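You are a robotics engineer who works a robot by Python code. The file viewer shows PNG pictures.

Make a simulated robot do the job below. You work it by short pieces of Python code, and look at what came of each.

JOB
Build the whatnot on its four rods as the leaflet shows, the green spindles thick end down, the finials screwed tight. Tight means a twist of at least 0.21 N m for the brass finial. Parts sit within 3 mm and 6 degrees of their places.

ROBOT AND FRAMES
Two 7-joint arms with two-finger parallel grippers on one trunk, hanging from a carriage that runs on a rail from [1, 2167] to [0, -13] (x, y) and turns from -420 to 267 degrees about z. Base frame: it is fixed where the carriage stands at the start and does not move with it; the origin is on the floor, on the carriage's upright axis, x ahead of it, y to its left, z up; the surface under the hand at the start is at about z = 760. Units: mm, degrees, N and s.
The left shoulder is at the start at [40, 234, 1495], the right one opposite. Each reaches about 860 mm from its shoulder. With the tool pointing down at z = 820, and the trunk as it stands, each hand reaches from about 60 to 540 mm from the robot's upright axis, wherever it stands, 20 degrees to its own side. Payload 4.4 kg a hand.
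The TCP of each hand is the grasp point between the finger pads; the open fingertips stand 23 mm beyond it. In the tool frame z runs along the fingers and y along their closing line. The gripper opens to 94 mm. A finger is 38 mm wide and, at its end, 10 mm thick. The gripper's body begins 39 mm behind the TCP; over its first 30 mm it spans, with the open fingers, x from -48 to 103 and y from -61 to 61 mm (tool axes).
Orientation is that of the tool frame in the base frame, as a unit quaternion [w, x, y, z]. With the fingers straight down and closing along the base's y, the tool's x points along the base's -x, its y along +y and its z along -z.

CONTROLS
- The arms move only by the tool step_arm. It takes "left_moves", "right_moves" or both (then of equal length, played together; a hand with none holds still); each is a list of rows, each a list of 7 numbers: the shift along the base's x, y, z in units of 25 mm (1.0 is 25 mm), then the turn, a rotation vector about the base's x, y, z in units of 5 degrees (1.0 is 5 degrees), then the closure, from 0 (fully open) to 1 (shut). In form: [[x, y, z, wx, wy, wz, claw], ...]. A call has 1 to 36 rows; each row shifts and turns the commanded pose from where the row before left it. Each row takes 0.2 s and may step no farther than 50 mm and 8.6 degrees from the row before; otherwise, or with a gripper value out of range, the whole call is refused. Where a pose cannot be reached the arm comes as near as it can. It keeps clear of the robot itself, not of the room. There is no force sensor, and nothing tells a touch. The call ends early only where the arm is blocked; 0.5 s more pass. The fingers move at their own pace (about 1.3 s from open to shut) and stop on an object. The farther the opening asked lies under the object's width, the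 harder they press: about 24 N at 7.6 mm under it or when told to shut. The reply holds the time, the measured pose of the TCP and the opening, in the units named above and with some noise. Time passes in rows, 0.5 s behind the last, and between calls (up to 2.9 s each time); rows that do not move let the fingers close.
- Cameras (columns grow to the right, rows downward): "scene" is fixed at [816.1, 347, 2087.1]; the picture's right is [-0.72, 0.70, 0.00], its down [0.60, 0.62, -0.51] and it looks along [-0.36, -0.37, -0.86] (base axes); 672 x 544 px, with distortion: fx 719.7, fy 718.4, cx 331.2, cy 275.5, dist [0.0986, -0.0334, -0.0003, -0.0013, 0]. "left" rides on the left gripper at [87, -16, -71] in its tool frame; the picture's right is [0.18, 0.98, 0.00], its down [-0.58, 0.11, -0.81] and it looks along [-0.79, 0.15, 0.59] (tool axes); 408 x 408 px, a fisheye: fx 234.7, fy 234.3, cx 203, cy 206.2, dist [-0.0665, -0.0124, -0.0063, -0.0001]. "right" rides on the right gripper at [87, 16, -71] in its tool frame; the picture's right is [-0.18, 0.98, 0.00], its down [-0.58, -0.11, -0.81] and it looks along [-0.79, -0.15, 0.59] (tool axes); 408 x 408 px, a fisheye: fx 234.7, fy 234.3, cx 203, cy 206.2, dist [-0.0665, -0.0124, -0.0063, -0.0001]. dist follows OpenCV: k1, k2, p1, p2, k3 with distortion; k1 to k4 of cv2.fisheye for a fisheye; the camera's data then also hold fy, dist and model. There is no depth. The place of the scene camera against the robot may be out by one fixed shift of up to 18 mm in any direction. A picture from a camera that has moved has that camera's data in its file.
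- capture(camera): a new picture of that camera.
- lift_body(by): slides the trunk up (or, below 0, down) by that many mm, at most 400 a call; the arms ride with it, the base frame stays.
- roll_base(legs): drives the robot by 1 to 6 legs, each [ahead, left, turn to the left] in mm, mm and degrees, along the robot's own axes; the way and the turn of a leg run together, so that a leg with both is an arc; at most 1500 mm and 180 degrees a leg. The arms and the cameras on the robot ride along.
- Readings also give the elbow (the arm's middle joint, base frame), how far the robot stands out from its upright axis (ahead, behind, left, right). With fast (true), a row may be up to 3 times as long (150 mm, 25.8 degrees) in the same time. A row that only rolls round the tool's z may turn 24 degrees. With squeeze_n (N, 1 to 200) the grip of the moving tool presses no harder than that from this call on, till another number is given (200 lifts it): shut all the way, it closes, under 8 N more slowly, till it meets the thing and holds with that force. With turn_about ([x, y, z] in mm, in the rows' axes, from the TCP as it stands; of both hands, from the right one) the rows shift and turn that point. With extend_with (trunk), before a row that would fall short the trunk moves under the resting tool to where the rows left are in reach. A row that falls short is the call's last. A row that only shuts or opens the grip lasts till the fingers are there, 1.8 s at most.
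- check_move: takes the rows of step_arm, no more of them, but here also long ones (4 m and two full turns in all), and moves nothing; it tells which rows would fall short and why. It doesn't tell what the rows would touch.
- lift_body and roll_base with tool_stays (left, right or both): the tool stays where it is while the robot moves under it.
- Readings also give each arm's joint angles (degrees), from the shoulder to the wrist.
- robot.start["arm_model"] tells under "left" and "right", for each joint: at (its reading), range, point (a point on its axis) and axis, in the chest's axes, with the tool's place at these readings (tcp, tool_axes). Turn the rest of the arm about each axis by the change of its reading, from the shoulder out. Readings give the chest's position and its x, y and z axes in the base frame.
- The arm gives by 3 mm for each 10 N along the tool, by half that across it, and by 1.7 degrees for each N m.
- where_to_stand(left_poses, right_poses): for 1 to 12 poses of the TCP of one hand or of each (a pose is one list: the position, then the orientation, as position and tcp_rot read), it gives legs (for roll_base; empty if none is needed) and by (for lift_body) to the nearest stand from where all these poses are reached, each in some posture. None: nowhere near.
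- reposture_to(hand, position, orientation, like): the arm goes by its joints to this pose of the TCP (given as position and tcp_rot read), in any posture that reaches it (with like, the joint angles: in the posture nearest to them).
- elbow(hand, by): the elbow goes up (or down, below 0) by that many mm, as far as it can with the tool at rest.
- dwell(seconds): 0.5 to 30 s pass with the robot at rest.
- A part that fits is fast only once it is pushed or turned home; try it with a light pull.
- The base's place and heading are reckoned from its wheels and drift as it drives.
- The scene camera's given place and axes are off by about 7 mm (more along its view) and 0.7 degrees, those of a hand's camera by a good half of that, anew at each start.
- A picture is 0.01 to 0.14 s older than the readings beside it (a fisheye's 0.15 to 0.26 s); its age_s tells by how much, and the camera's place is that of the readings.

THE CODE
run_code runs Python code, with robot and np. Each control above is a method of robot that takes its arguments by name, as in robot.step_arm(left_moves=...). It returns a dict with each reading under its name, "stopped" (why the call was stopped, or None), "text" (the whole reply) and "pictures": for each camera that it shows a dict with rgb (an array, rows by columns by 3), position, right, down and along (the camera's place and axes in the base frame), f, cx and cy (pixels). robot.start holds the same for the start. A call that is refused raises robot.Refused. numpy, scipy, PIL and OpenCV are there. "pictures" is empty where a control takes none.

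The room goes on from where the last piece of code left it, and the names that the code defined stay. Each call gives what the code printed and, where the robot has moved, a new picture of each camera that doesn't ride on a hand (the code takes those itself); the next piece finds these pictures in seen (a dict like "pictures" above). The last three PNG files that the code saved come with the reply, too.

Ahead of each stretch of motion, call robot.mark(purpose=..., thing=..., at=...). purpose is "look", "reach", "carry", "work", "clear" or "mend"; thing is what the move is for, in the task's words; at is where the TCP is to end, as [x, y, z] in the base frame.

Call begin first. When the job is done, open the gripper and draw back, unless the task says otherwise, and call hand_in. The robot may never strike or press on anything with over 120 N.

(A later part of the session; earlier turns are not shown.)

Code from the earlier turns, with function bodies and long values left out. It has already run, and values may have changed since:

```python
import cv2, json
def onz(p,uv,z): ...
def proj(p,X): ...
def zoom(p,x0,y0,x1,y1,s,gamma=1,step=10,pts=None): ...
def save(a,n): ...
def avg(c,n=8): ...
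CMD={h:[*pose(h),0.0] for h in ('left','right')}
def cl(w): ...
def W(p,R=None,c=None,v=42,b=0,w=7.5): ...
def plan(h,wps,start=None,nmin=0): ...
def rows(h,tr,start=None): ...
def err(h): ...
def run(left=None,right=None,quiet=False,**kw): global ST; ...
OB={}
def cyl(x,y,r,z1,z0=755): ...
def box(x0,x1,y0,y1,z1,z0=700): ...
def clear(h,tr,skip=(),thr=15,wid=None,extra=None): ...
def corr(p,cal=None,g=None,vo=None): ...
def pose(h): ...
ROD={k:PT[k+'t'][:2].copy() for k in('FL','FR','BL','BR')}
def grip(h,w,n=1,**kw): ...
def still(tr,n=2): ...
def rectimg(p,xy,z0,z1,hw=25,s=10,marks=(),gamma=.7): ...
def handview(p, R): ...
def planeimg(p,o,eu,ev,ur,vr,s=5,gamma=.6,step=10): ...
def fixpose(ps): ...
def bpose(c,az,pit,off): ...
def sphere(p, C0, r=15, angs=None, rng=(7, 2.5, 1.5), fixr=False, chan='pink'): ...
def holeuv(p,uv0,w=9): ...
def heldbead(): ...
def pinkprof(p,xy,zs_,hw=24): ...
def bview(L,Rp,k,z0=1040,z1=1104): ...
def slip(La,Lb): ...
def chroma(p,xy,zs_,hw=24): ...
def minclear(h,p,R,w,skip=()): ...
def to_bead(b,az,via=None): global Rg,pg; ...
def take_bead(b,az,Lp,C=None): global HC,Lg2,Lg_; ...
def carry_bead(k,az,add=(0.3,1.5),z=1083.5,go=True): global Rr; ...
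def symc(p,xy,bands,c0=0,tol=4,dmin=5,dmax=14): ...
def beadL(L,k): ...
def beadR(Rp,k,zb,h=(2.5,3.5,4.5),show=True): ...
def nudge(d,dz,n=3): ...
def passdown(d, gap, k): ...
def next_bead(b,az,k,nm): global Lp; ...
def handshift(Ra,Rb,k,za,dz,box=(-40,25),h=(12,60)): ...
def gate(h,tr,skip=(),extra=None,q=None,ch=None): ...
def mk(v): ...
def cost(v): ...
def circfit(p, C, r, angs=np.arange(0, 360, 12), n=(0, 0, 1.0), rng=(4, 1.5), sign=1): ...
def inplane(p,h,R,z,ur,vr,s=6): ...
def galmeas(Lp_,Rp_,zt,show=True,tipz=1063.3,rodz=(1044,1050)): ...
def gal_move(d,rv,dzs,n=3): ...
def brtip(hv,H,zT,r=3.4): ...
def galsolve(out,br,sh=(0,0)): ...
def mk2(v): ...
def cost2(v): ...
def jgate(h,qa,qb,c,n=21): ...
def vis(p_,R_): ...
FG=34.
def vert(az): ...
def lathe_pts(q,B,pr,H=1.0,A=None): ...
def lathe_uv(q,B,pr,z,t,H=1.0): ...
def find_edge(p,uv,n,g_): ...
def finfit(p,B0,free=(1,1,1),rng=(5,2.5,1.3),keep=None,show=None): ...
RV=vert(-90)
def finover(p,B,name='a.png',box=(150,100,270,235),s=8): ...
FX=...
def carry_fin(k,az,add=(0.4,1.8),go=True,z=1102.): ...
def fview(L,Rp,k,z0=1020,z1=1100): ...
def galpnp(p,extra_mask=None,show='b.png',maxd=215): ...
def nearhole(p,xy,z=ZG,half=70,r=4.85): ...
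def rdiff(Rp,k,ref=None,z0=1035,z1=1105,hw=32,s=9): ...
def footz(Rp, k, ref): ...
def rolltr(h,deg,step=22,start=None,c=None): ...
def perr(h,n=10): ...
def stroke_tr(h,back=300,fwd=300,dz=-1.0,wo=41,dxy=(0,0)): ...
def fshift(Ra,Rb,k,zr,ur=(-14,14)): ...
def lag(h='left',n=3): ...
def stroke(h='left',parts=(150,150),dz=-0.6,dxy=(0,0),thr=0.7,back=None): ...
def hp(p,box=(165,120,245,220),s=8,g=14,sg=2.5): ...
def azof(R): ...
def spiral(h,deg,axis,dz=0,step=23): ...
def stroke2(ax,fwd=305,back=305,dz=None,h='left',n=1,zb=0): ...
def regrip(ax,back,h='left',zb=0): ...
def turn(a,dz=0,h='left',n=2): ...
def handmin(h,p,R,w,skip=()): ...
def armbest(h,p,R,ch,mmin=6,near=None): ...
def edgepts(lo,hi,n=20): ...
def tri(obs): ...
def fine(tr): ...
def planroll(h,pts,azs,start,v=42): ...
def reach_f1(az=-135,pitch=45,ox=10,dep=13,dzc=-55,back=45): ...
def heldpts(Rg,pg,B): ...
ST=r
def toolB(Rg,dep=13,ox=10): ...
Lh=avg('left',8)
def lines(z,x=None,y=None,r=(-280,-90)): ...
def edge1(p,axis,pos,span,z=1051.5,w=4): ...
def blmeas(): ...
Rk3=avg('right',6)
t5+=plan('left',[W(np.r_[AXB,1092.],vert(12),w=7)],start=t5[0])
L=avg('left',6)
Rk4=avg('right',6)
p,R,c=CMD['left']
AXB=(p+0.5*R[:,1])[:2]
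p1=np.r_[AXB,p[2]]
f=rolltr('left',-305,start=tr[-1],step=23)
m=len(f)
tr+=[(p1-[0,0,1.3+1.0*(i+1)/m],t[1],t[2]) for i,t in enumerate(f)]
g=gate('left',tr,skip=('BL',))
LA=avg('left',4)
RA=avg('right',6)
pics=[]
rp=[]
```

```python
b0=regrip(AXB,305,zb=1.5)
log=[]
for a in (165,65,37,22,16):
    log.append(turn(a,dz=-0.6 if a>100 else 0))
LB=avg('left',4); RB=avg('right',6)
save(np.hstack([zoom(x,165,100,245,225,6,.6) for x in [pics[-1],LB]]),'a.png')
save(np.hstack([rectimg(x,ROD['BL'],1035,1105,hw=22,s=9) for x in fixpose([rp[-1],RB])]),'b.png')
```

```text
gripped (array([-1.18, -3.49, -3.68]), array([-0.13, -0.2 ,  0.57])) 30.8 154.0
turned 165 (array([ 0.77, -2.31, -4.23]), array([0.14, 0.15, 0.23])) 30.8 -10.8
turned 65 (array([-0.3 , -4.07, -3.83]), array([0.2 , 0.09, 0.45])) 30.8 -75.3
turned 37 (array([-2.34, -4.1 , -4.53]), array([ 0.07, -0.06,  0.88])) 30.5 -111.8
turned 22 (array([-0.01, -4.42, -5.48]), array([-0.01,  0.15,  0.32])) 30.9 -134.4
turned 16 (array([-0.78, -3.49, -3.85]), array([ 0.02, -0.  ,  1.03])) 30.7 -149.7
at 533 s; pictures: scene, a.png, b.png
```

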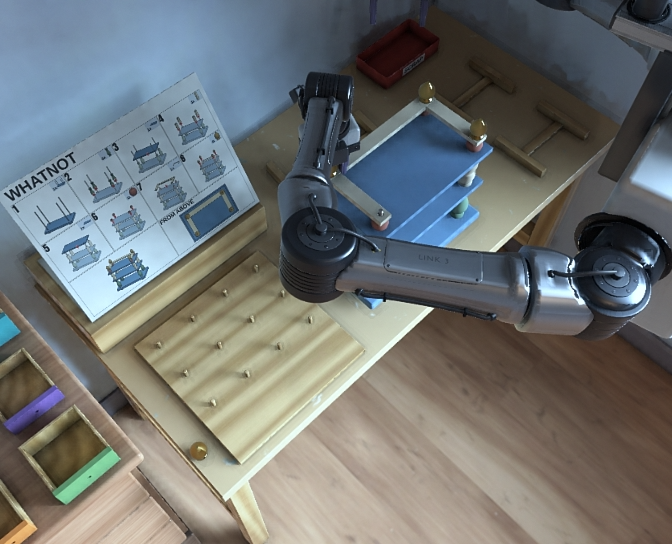

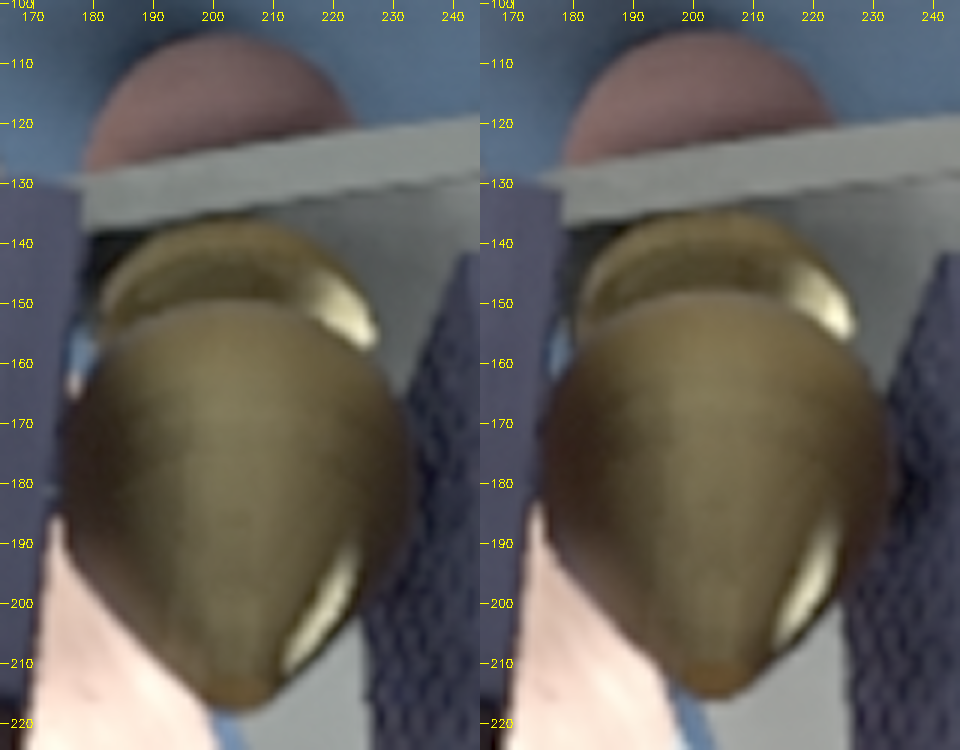

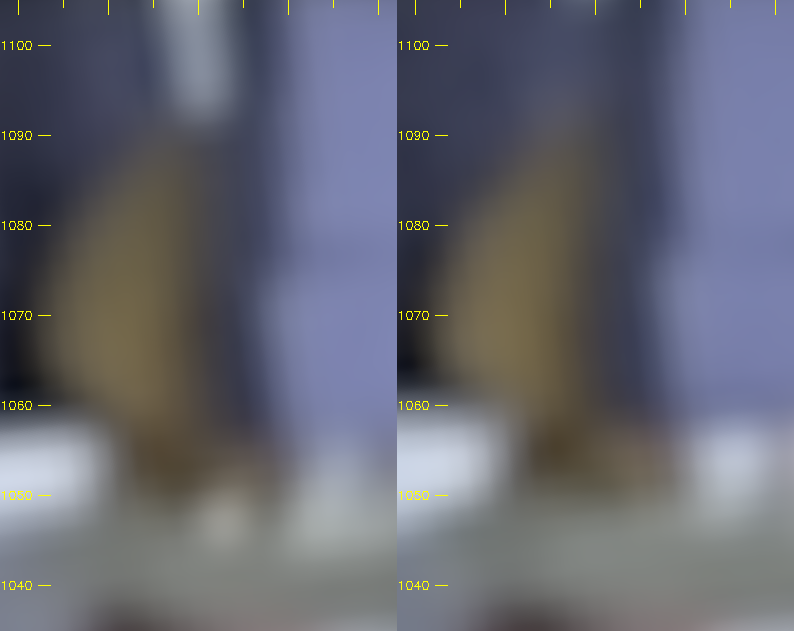

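```python
l1=err('left')[1][2]; q7a=ST['left_joint angles'][6]
robot.mark(purpose='clear',thing='brass finial on the back left rod',at=list(CMD['left'][0]+[0,0,44]))
grip('left',50); l2=err('left')[1][2]; print('twist held',(l1-l2)/1.7,'q7',q7a,ST['left_joint angles'][6])
OB['finBL']=cyl(*ROD['BL'],16,1095,1052)
S=avg('scene',6); q=corr(S); u=proj(q,np.array([[716.4,-108,780.]]))[0]; print(u)
finover(S,[716.4,-108,760],box=(int(u[0])-45,int(u[1])-40,int(u[0])+45,int(u[1])+40),s=10)
print('from the left camera',onz(corr(L),np.array([183.7,215.5]),780))
p,R,c=CMD['left']; a0=azof(R); print(a0); f4=np.array([716.4,-108.])
t0=plan('left',[W(p+[0,0,46],v=22)])
for az in (200,215,230):
    tr=plan('left',[W([370,-215,1125],vert(a0+.27*(az-a0)),b=60,w=8.2),W([*(f4-[15,0]),925],vert(az),b=50,w=8.2),W([*f4,842],v=30)],start=t0[-1])
    g=gate('left',t0+tr,skip=('finBL','BL','f4')); print(az,g); t3=plan('left',[W([*f4,794],v=14)],start=tr[-1]); print('   ',gate('left',t3,q=g['q'],skip=('f4',)))
```

```text
left 1 rows [240.8, -248.3, 1081.9] err [-1.89 -5.62 -3.98] [ 0.05 -0.1   0.51] w 49.8 q [96.7, 32.1, -100.5, 97.3, 94.8, -82.5, -150.2] el [476.9, -26.5, 1282.3] chest 1251.7 t 533.7
twist held 0.3078376285966892 q7 -149.7 -150.2
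[198.18 449.38]
from the left camera [ 708.18 -107.24  780.  ]
67.00000000000001
200 {'n': 24, 'hand': (18, 'galB', 'fing'), 'arm': (119, 'finBL', 'fore'), 'mg': [68, 56, 37, 43, 59, 28, 21], 'short': False, 'q': [71.8, 60.5, -109.4, 53.1, 105.3, -56.6, -92.5], 'el': [583.0, 136.0, 1176.0]}
    {'n': 5, 'hand': (7, 'board', 'fing'), 'arm': (110, 'f4', 'fore'), 'mg': [99, 78, 38, 41, 54, 59, 74], 'short': False, 'q': [64.8, 54.9, -107.7, 43.2, 110.0, -53.5, -98.0], 'el': [564.0, 115.0, 1141.0]}
215 {'n': 26, 'hand': (18, 'galB', 'fing'), 'arm': (119, 'finBL', 'fore'), 'mg': [68, 56, 37, 43, 59, 28, 21], 'short': False, 'q': [71.9, 60.5, -109.7, 53.1, 105.5, -56.5, -77.5], 'el': [583.0, 136.0, 1177.0]}
    {'n': 5, 'hand': (1, 'board', 'fing'), 'arm': (110, 'f4', 'fore'), 'mg': [99, 78, 37, 41, 54, 59, 89], 'short': False, 'q': [64.9, 54.9, -108.0, 43.2, 110.2, -53.4, -83.1], 'el': [564.0, 115.0, 1141.0]}
230 {'n': 28, 'hand': (18, 'galB', 'fing'), 'arm': (119, 'finBL', 'fore'), 'mg': [68, 56, 36, 43, 58, 28, 21], 'short': False, 'q': [72.1, 60.5, -110.1, 53.1, 105.7, -56.4, -62.6], 'el': [583.0, 135.0, 1177.0]}
    {'n': 5, 'hand': (1, 'board', 'fing'), 'arm': (110, 'f4', 'fore'), 'mg': [99, 78, 37, 41, 54, 59, 104], 'short': False, 'q': [65.0, 54.9, -108.3, 43.2, 110.4, -53.4, -68.1], 'el': [564.0, 114.0, 1142.0]}
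at 534 s; pictures: scene, a.png
```

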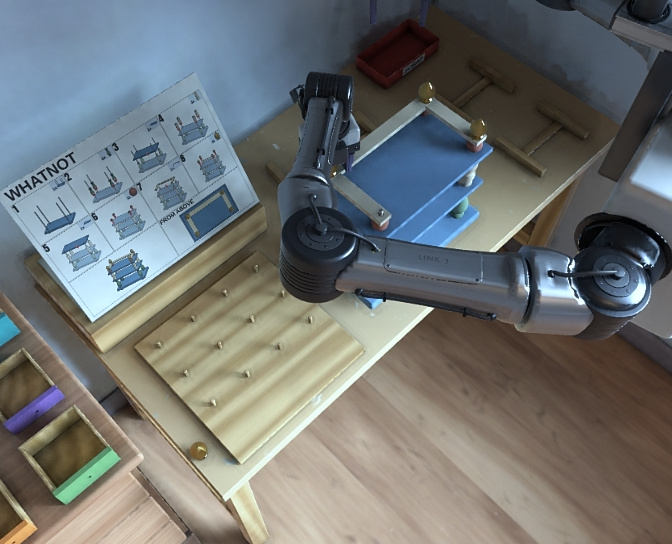

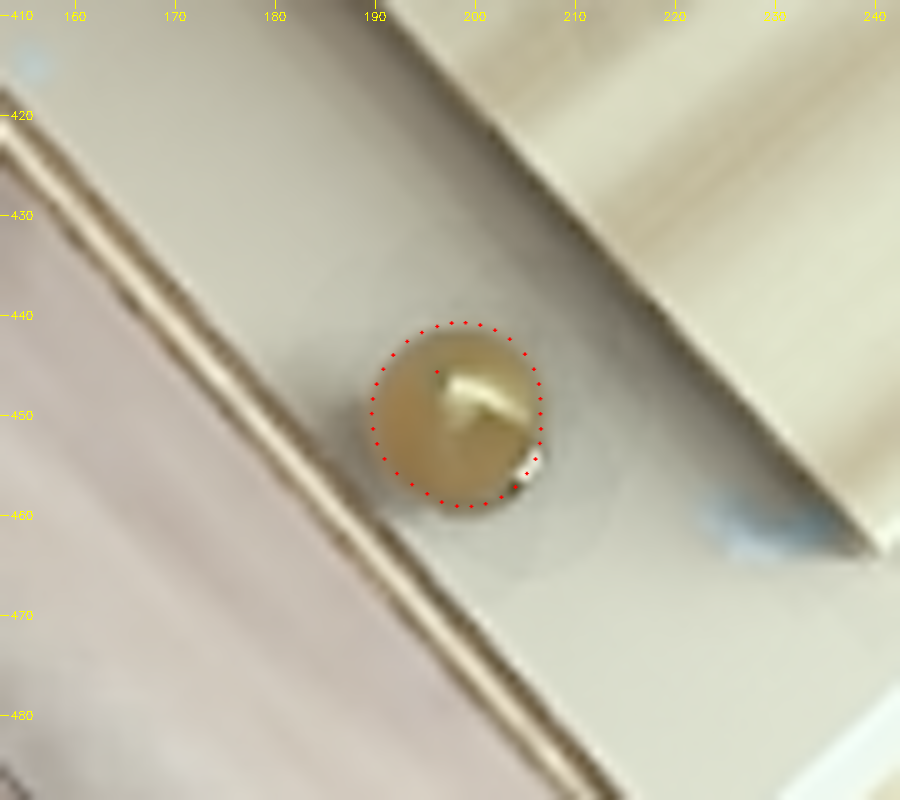

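```python
print('board corner',onz(q,np.array([240.5,463.5]),769),onz(q,np.array([192.,409]),769),'table edge',onz(q,np.array([190.5,461.]),760))
for z in (650,700,760,820,880): print(z,'cab corner',onz(q,np.array([147.,459]),z).round(),'green box',onz(q,np.array([115.,452]),z).round(),onz(q,np.array([66.,503]),z).round())
save(zoom(S,0,290,260,544,4,.8,step=20),'a.png')
save(zoom(Lh,0,250,170,408,6,.7),'b.png')
save(cv2.resize(np.asarray(L['rgb'],np.float32),None,fx=2.5,fy=2.5),'c.png')
```

```text
board corner [676.81 -36.54 769.  ] [ 674.92 -181.51  769.  ] table edge [ 738.52 -107.85  760.  ]
650 cab corner [ 791. -210.  650.] green box [ 828. -266.  650.] [ 951. -250.  650.]
700 cab corner [ 792. -191.  700.] green box [ 827. -245.  700.] [ 946. -230.  700.]
760 cab corner [ 793. -167.  760.] green box [ 827. -220.  760.] [ 941. -205.  760.]
820 cab corner [ 794. -144.  820.] green box [ 826. -194.  820.] [ 935. -180.  820.]
880 cab corner [ 795. -121.  880.] green box [ 826. -169.  880.] [ 930. -155.  880.]
at 534 s; pictures: a.png, b.png, c.png
```

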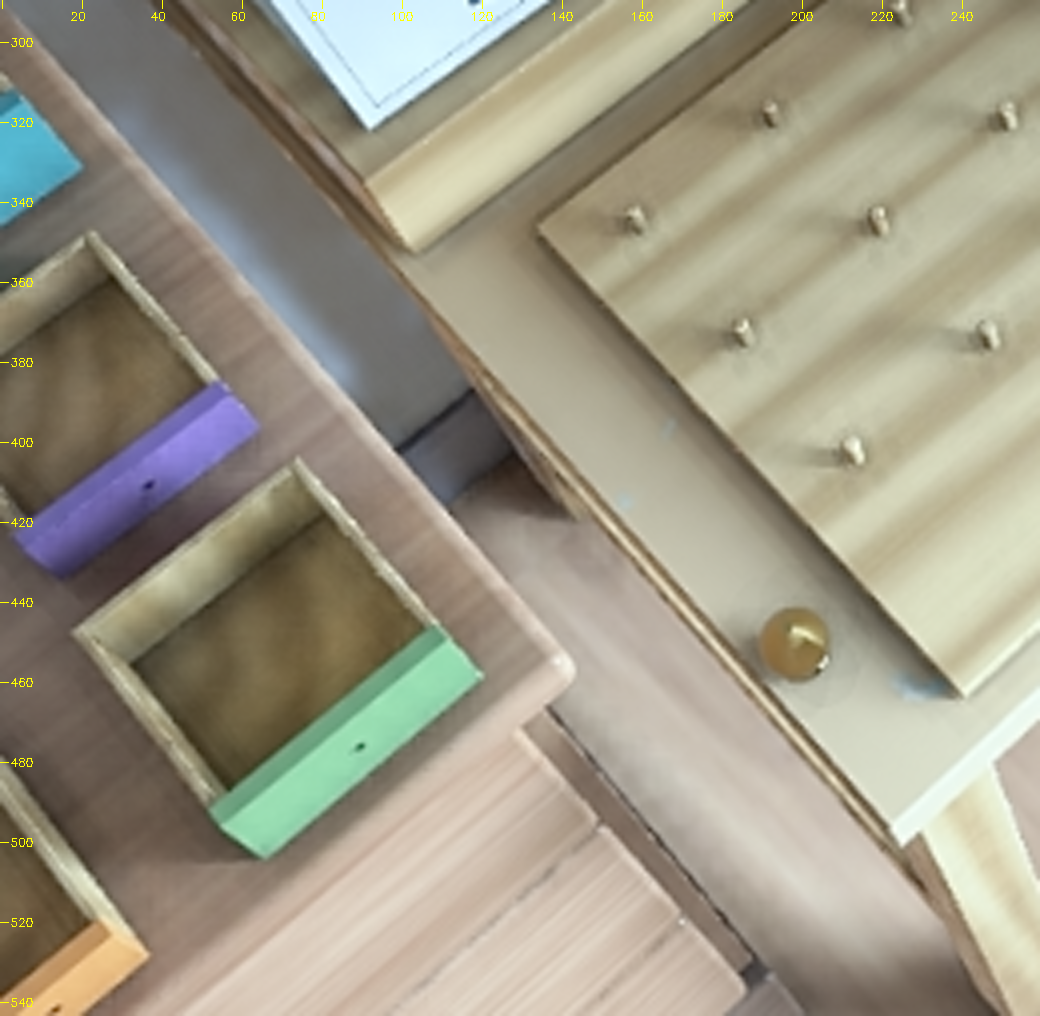

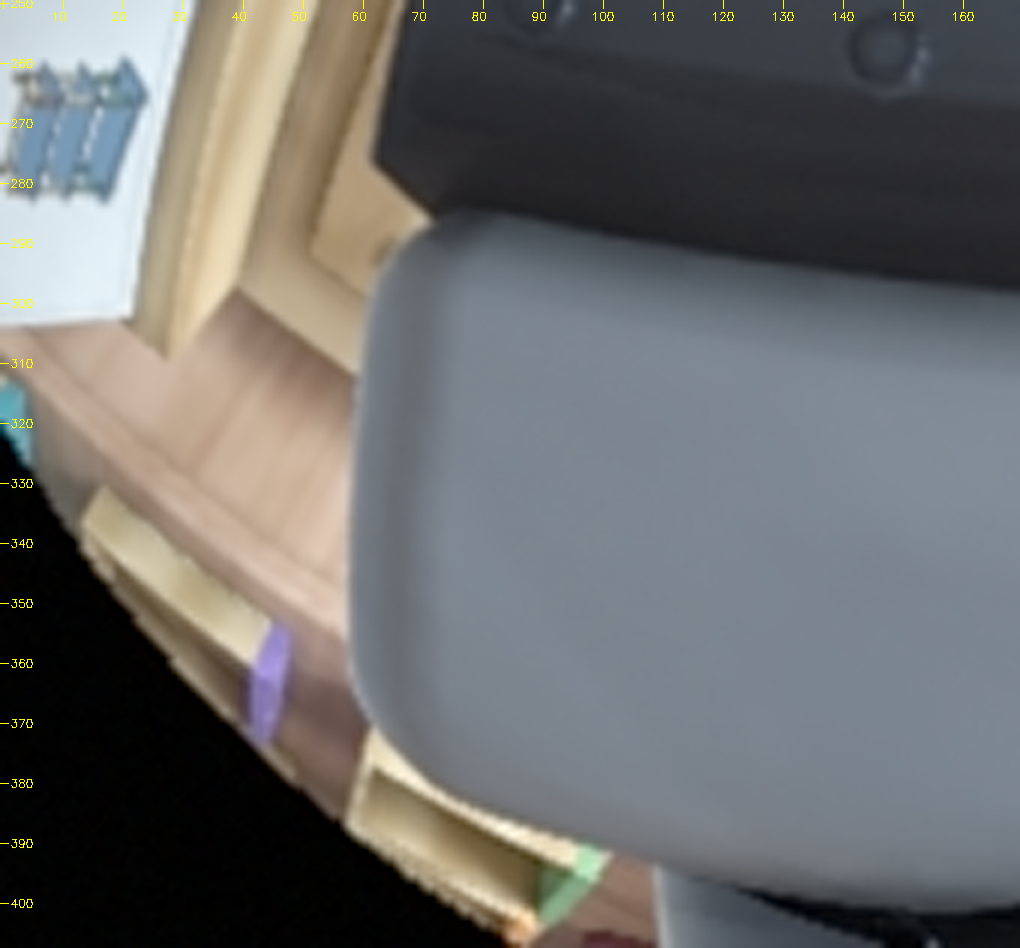

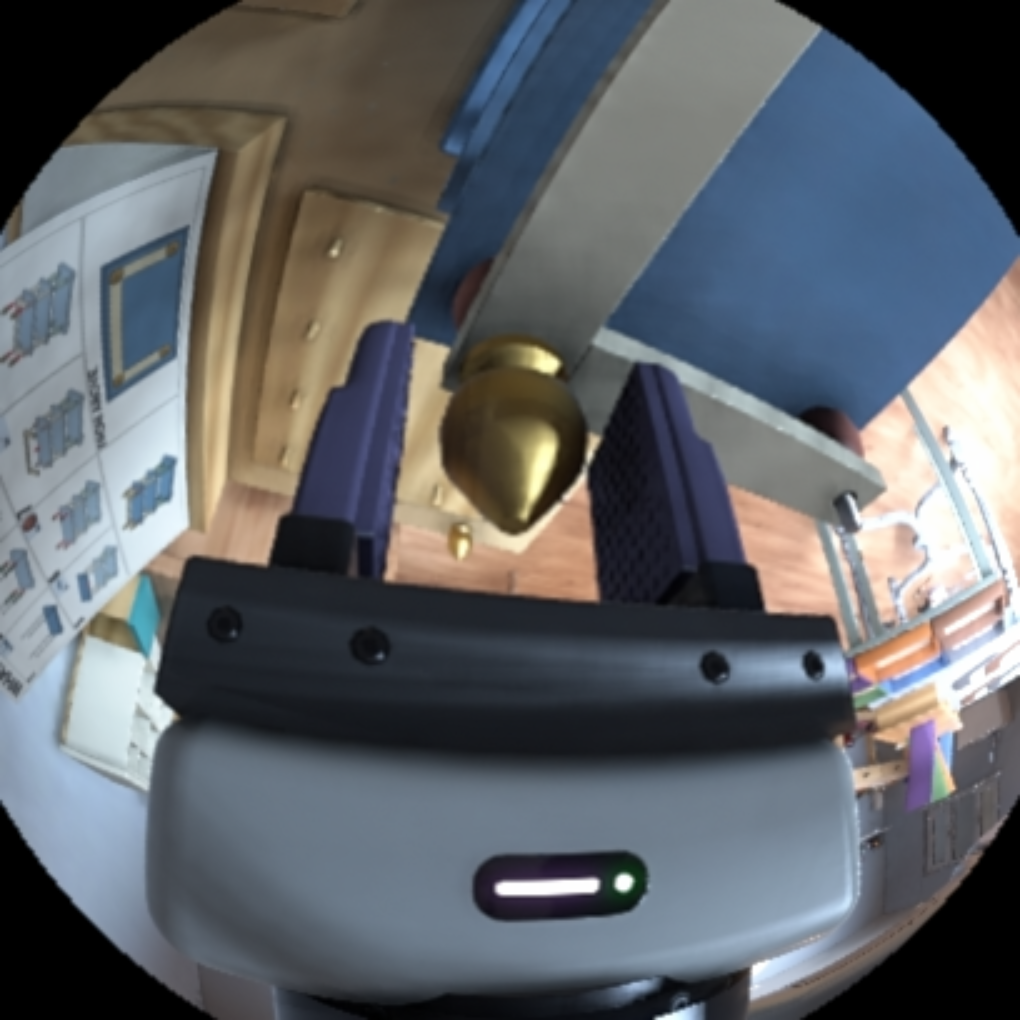

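```python
print('purple bottom',tri([(S,(64,395.5)),(Lh,(46.5,353))]),'top',tri([(S,(55,385)),(Lh,(41.5,361))]))
print('purple back top',tri([(S,(22.5,347.5)),(Lh,(13,336.5))]))
print('green back top',tri([(S,(74,404.5)),(Lh,(61,377))]),'front top',tri([(S,(110,446.5)),(Lh,(95.5,394.5))]))
```

```text
purple bottom (array([ 829.8, -319.6,  869.9]), [[0.2, 0.1], [-0.1, -0.0]]) top (array([ 829.4, -323. ,  914.1]), [[-0.0, -0.0], [0.0, 0.0]])
purple back top (array([ 829.8, -424.2,  911. ]), [[0.3, 0.3], [-0.2, -0.1]])
green back top (array([ 826.2, -261.5,  928.5]), [[0.6, 0.4], [-0.4, -0.1]]) front top (array([ 826. , -162.5,  925.6]), [[-0.0, -0.0], [0.0, 0.0]])
at 534 s; pictures: none, as the robot has not moved
```

```python
OB['cab']=box(792,1300,-700,-116,884,0); OB['boxes']=box(820,1300,-700,-152,934,0)
OB['board']=('b',np.array([344,-367,700.]),np.array([677,-36,770.]))
p,R,c=CMD['left']; a0=azof(R); f4=np.array([716.6,-106.8]); E0=np.array([-0.5,-3.5,-2.5]); az=270
t0=plan('left',[W(p+[0,0,46],v=22)])
tr=plan('left',[W([370,-205,1125],vert(a0+.3*(az-a0)),b=60,w=8.3),W([560,-135,1060],vert(a0+.7*(az-a0)),b=70,w=8.3),W(np.r_[f4-[14,-2],935]-E0,vert(az),cl(44),b=50,w=8.3),W(np.r_[f4,842]-E0,v=28)],start=t0[-1])
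g=gate('left',t0+tr,skip=('finBL','BL','f4')); print(g); clear('left',tr,thr=45); t3=plan('left',[W([*f4,794],v=14)],start=tr[-1]); print(gate('left',t3,q=g['q'],skip=('f4',))); clear('left',t3,thr=45)
print(robot.check_move(left_moves=rows('left',t0+tr))['text'])
assert g['hand'][0]>10 and not g['short']
run(left=t0,quiet=True)
robot.mark(purpose='reach',thing='last brass finial',at=[*f4,794])
run(left=still(tr,3))
L=avg('left',6); RO4=avg('right',8); S=avg('scene',4)
finover(L,[*f4,760],box=(140,50,270,175))
save(cv2.resize(np.asarray(L['rgb'],np.float32),None,fx=2,fy=2),'b.png')
save(np.hstack([rectimg(RO4,ROD[k],1025,1110,hw=25,s=7) for k in ('FL','BL')]),'c.png')
```

```text
{'n': 33, 'hand': (18, 'galB', 'fing'), 'arm': (93, 'boxes', 'fore'), 'mg': [67, 56, 34, 41, 57, 28, 21], 'short': False, 'q': [73.7, 61.2, -112.6, 54.5, 106.6, -55.7, -22.4], 'el': [585.0, 139.0, 1183.0]}
clear: {('finBL', 'fing'): (11.8, 2), ('BL', 'fing'): (44.7, 2), ('cab', 'fing'): (38.9, 28), ('cab', 'rail'): (23.9, 28), ('f4', 'fing'): (18.5, 28), ('cab', 'palm'): (30.1, 28)}
{'n': 5, 'hand': (8, 'board', 'fing'), 'arm': (63, 'cab', 'fore'), 'mg': [97, 78, 35, 42, 52, 60, 144], 'short': False, 'q': [65.9, 54.9, -110.6, 43.5, 112.0, -52.7, -28.3], 'el': [565.0, 114.0, 1144.0]}
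clear: {('f4', 'fing'): (6.0, 1), ('cab', 'fing'): (39.0, 0), ('cab', 'rail'): (24.0, 0), ('cab', 'palm'): (27.0, 0), ('board', 'fing'): (7.7, 4), ('table', 'fing'): (11.0, 4), ('f4', 'rail'): (29.0, 4), ('cab', 'wrist'): (40.4, 4), ('f4', 'box'): (38.4, 4), ('f4', 'palm'): (43.0, 4)}
every row is in reach
left 32 rows [717.7, -107.0, 840.2] err [-0.55 -4.58 -4.13] [-0.11  0.36  0.2 ] w 43.8 q [73.0, 60.5, -111.9, 53.2, 107.3, -55.8, -22.9] el [582.2, 133.7, 1179.2] chest 1249.5 t 541.3
at 541 s; pictures: scene, a.png, b.png, c.png
```

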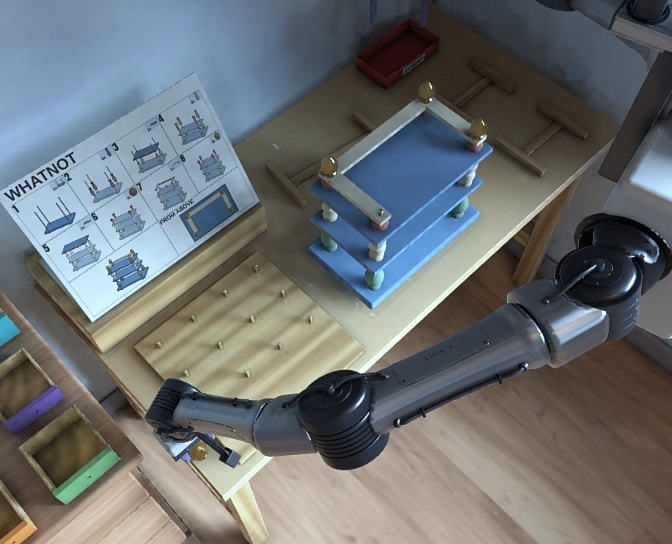

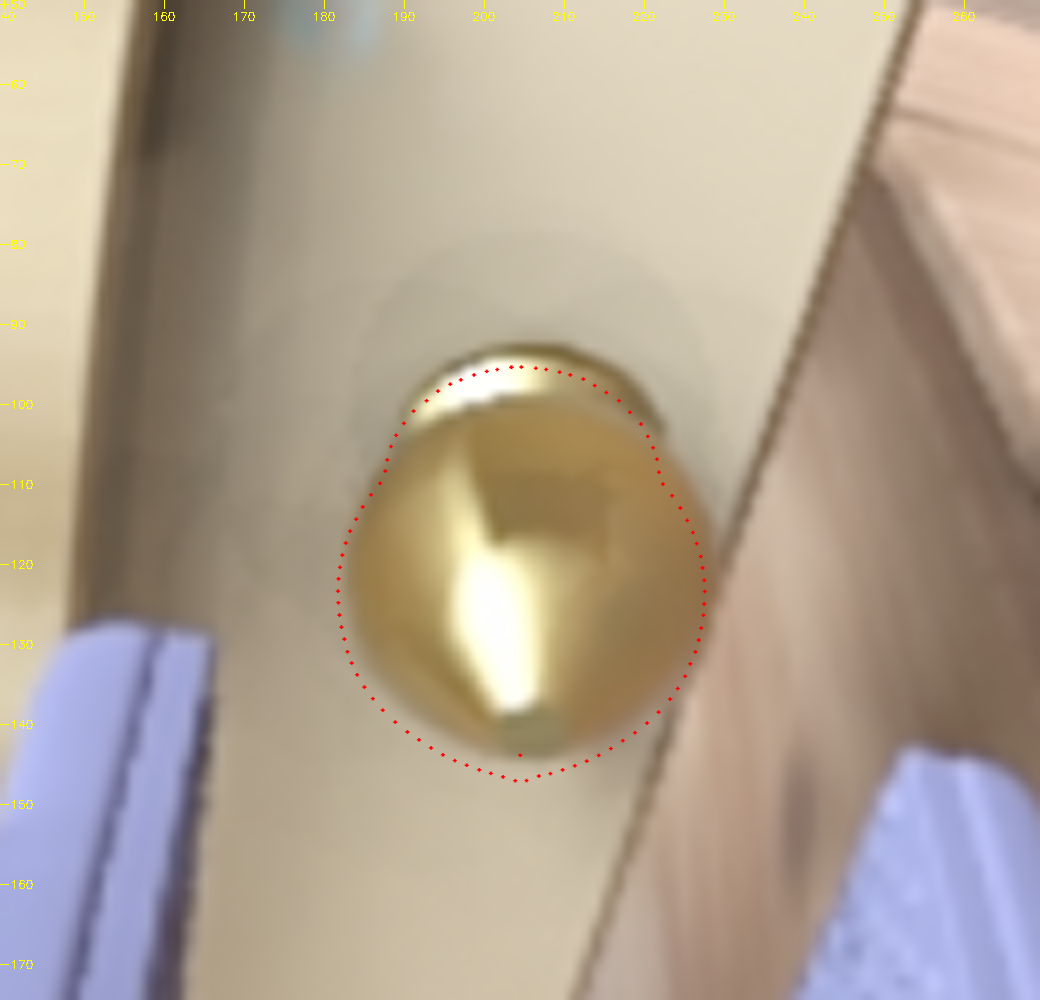

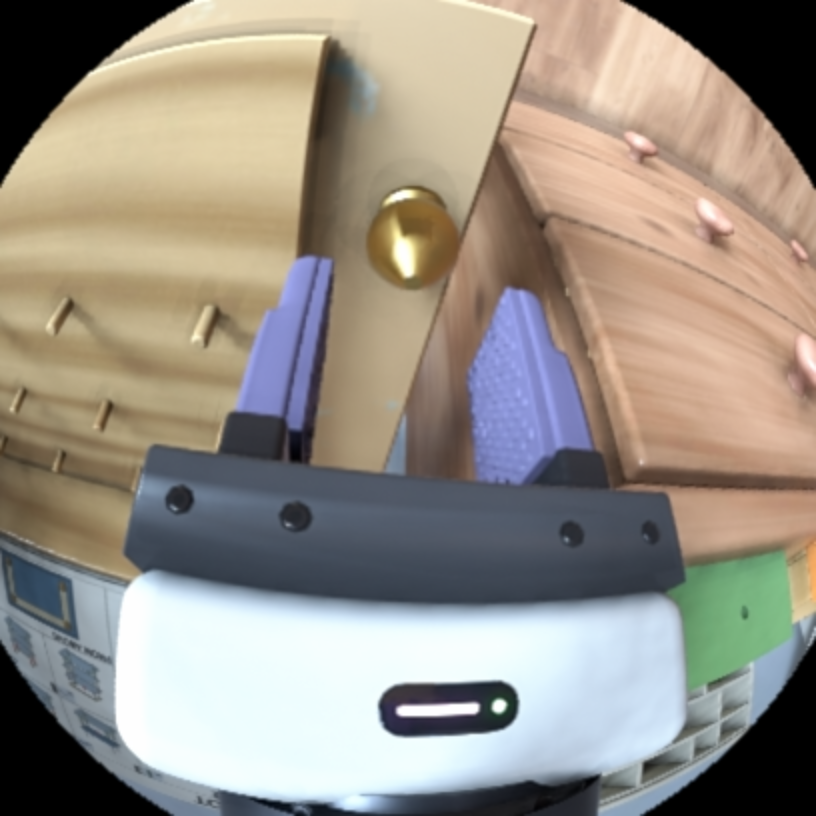

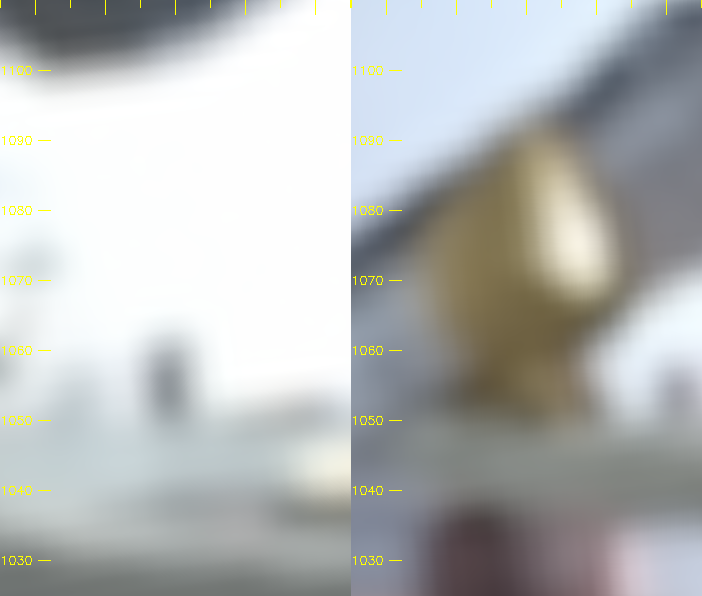

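```python
q=corr(L); u0=proj(q,np.array([[*f4,780.]]))[0]
B1=onz(q,u0+[1.5,-2.8],780); B2=onz(q,np.array([206,141.1]),802.6); print(B1,B2,'board edge',onz(q,np.array([151.5,100.]),769))
B=(B1[:2]+B2[:2])/2; e=err('left')[0]; tgt=np.array([*B,794.7])-np.array([e[0],e[1]*.9,e[2]*.9])+[0,0.4,0]; print(tgt)
tr=plan('left',[W(tgt+[0,0,25],v=20,b=8),W(tgt,v=13)]); print(gate('left',[(a+e,b,c) for a,b,c in tr],skip=('f4',)))
run(left=still(tr,3))
L=avg('left',4); print(pose('left')[0]); finover(handview(L,RV),[0,0,-FG])
```

```text
[ 717.1  -104.33  780.  ] [ 717.   -104.51  802.6 ] board edge [677.95 -99.92 769.  ]
[717.6  -99.9  798.42]
{'n': 4, 'hand': (8, 'board', 'fing'), 'arm': (63, 'cab', 'fore'), 'mg': [98, 79, 35, 43, 53, 60, 144], 'short': False, 'q': [66.3, 55.7, -110.5, 44.8, 111.3, -52.6, -27.7], 'el': [568.0, 117.0, 1145.0]}
left 7 rows [716.1, -102.7, 794.6] err [-1.11 -2.91 -2.98] [-0.22  0.32  0.26] w 43.8 q [65.0, 55.3, -109.5, 43.7, 111.9, -52.5, -28.5] el [567.3, 116.1, 1145.6] chest 1255.2 t 542.8
[ 716.5  -102.8   795.44]
at 543 s; pictures: scene, a.png
```

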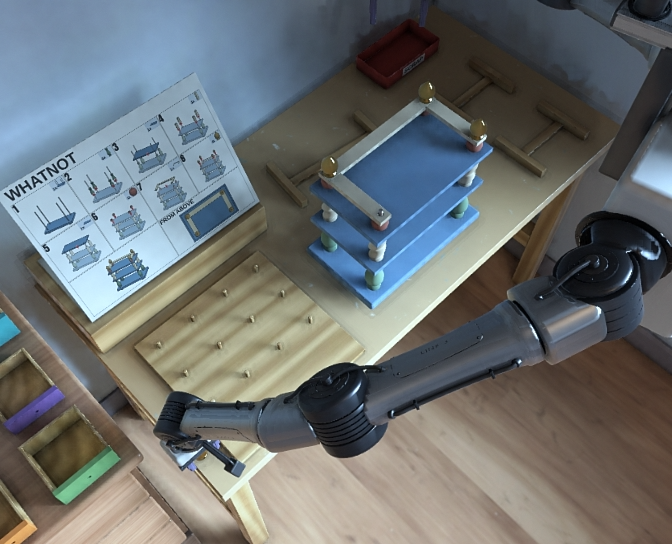

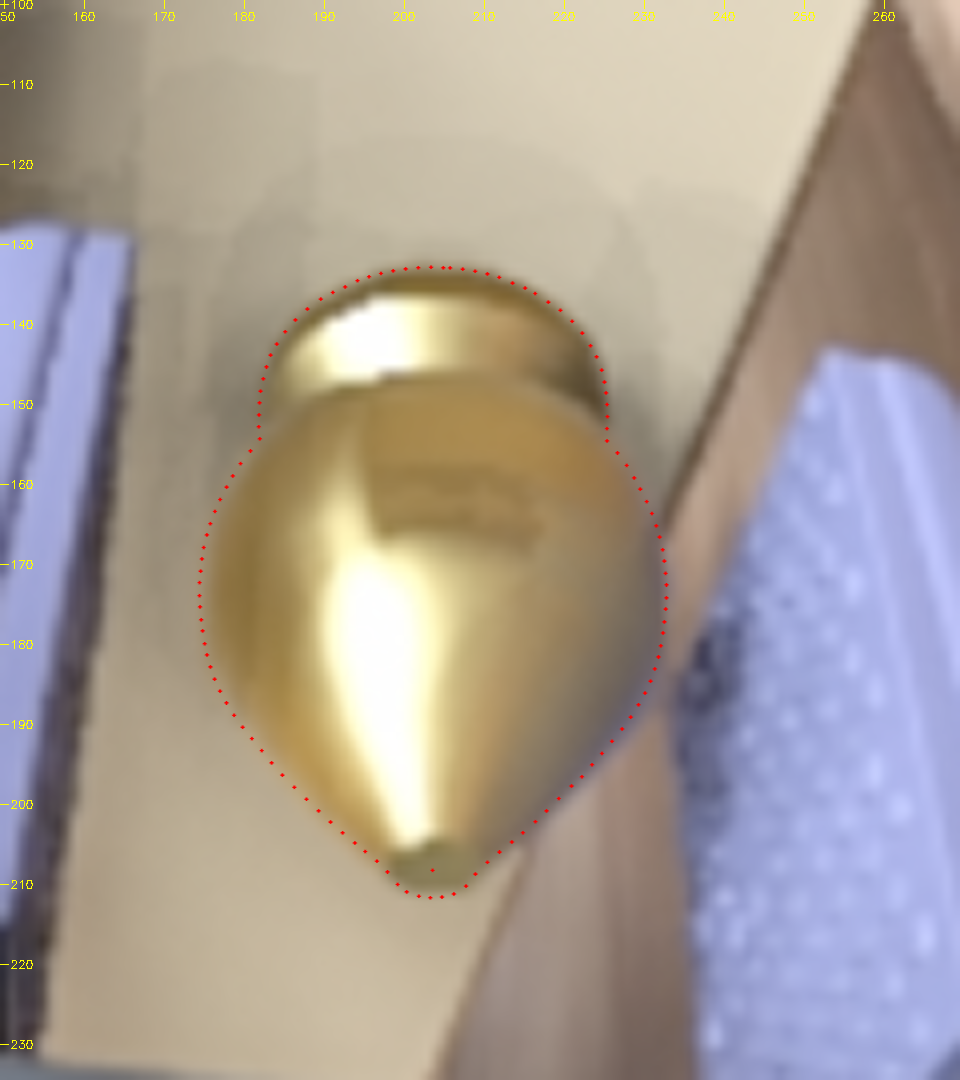

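```python
grip('left',10); L=avg('left',4); OB.pop('f4',None)
finover(handview(L,RV),[0,0,-FG],name='c.png',s=5)
w=ST['left_gripper_width']; assert 29.5<w<32
E0=np.array([-0.6,-3.6,-3.0]); azF=312; cd=-np.array([np.cos(np.radians(azF)),np.sin(np.radians(azF))])
ph=np.r_[ROD['FL']+1.3*cd,1102.5]; p=CMD['left'][0]+E0
t4=plan('left',[W(p+[-3,0,48],v=22,b=22),W([560,-105,1010],vert(290),b=90),W([340,-116,1122],vert(azF),b=50),W(ph+[24,0,18],b=18),W(ph,v=12)],start=(p,CMD['left'][1],cl(10)))
t4w=[(a,b,cl(31)) for a,b,c in t4]; g=gate('left',t4w[1:],extra=FX,skip=('FL',)); print(g); clear('left',t4w,thr=25,extra=FX)
t6=rolltr('left',-255,start=(ph-[0,0,17],vert(azF),cl(31)),step=23); t7=rolltr('left',320,start=t6[-1],step=23); print(gate('left',t6,q=g['q'],skip=('FL',)),gate('left',t6+t7,q=g['q'],skip=('FL',)))
assert g['hand'][0]>7 and g['arm'][0]>30 and not g['short']
robot.mark(purpose='carry',thing='brass finial to the front left rod',at=list(ph-[0,0,11]))
run(left=still([(a-E0,b,c) for a,b,c in t4],3))
L=avg('left',6); Rp=avg('right',8); S=avg('scene',6); print(pose('left')[0],ph)
fview(L,Rp,'FL',1025,1100)
finover(handview(L,RV),[0,0,-FG],box=(170,105,240,160),s=14)
```

```text
left 1 rows [716.1, -102.7, 794.7] err [-1.02 -2.91 -2.88] [-0.22  0.33  0.26] w 31.1 q [65.0, 55.3, -109.5, 43.7, 111.9, -52.5, -28.5] el [567.3, 116.1, 1145.6] chest 1255.2 t 543.6
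{'n': 18, 'hand': (16, 'galL', 'part'), 'arm': (87, 'boxes', 'fore'), 'mg': [63, 66, 31, 19, 56, 32, 62], 'short': False, 'q': [104.8, 42.8, -105.9, 125.2, 95.7, -79.2, 110.3], 'el': [525.0, 30.0, 1323.0]}
clear: {('board', 'fing'): (19.1, 0), ('table', 'fing'): (23.2, 0), ('cab', 'rail'): (24.7, 0), ('table', 'part'): (12.2, 0), ('FL', 'part'): (9.3, 18), ('galL', 'part'): (15.5, 18), ('FL', 'fing'): (20.4, 18)}
{'n': 13, 'hand': (10, 'galL', 'fing'), 'arm': (143, 'FL', 'fore'), 'mg': [67, 66, 40, 19, 71, 34, 28], 'short': False, 'q': [99.8, 43.3, -102.9, 125.2, 92.3, -80.8, -144.1], 'el': [528.0, 28.0, 1298.0]} {'n': 28, 'hand': (10, 'galL', 'fing'), 'arm': (143, 'FL', 'fore'), 'mg': [37, 47, 2, 19, 53, 34, 5], 'short': False, 'q': [132.8, 24.1, -145.0, 125.2, 111.2, -44.1, 167.4], 'el': [428.0, 24.0, 1474.0]}
left 22 rows [237.3, -116.8, 1099.8] err [-1.14 -4.09 -5.87] [ 0.   -0.11  0.01] w 31.1 q [103.6, 42.8, -105.0, 125.3, 94.9, -79.8, 110.8] el [526.7, 27.2, 1315.2] chest 1255.2 t 548.1
[ 238.28 -117.92 1099.63] [ 238.82 -117.43 1102.5 ]
at 548 s; pictures: scene, c.png, i.png, a.png
```

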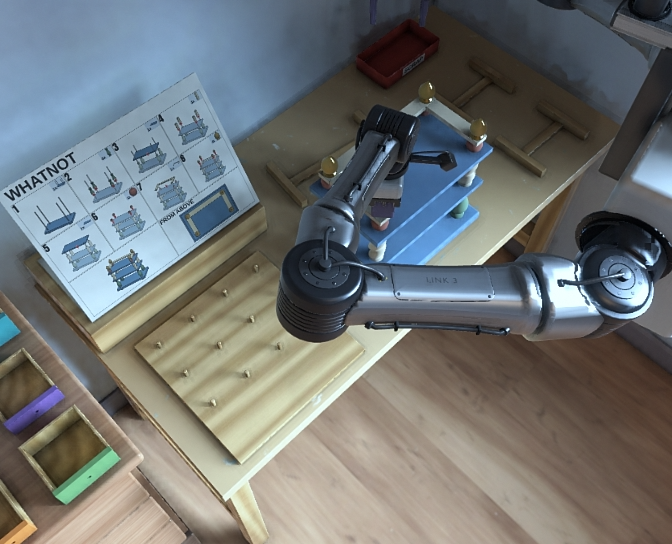

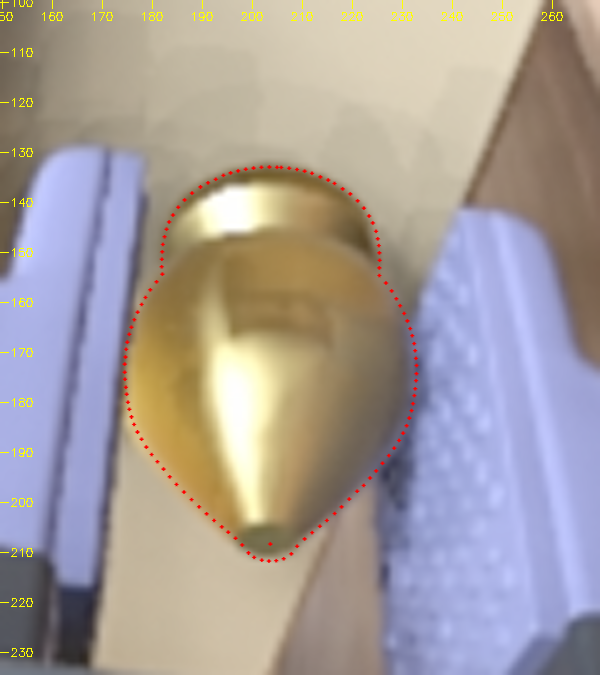

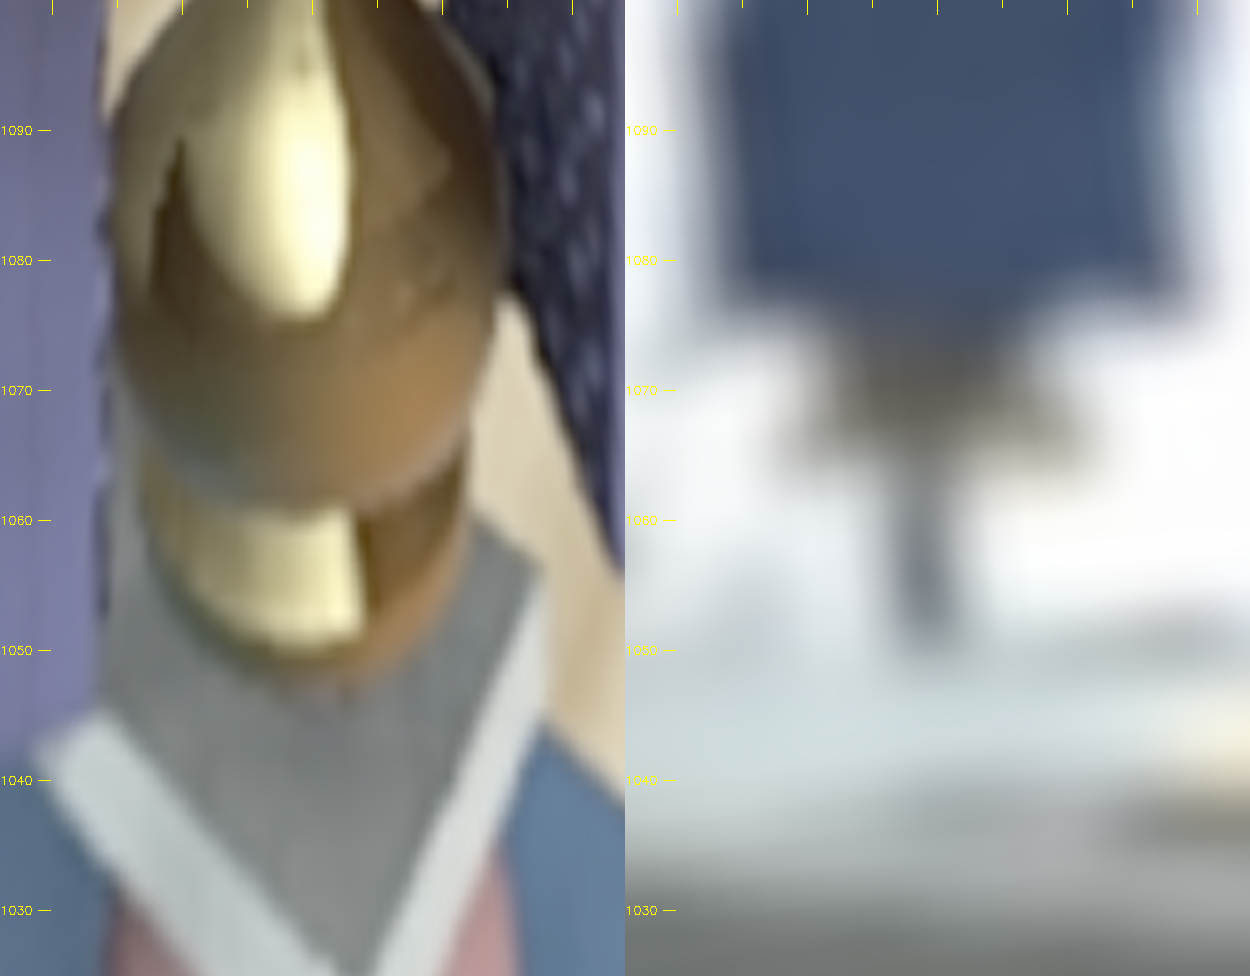

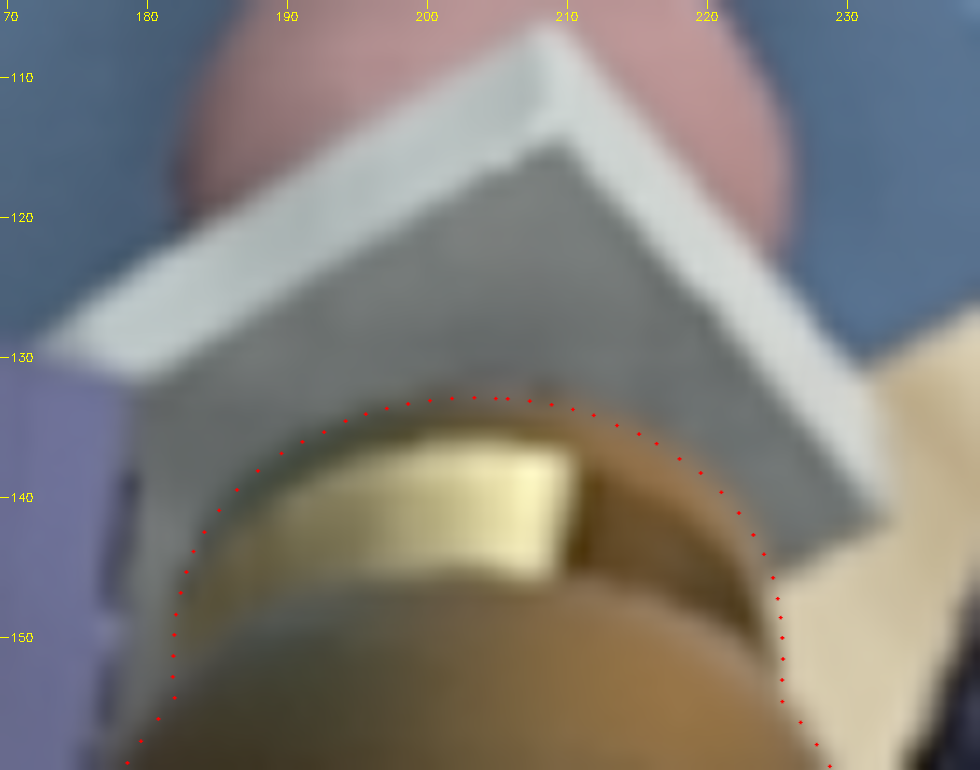

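```python
q=corr(L); tcp=pose('left')[0]
for z in (1051.5,):
    c1=onz(q,np.array([209.5,115.0]),z); c2=onz(q,np.array([232.7,141.8]),z); c3=onz(q,np.array([180.5,131.8]),z); print(c1,c2,c3,np.linalg.norm(c2-c1))
save(np.hstack([planeimg(L,[0,0,1051.5],[1,0,0],[0,1,0],(212,268),(-90,-146),s=11),planeimg(Lh,[0,0,1051.5],[1,0,0],[0,1,0],(212,268),(-90,-146),s=11)]),'a.png')
save(zoom(L,190,122,222,142,30,1.0,step=5)*1.6,'b.png')
fb=tcp+CMD['left'][1]@np.array([-1.3,0,35.2]); print('foot est',fb)
save(np.hstack([rectimg(x,ROD['FL'],1035,1100,hw=25,s=11,gamma=1.6) for x in fixpose([RO4,Rp])]),'c.png')
```

```text
[ 228.01 -105.91 1051.5 ] [ 253.64 -105.85 1051.5 ] [ 227.33 -127.73 1051.5 ] 25.633711737731637
foot est [ 239.15 -118.88 1064.43]
at 548 s; pictures: a.png, b.png, c.png
```

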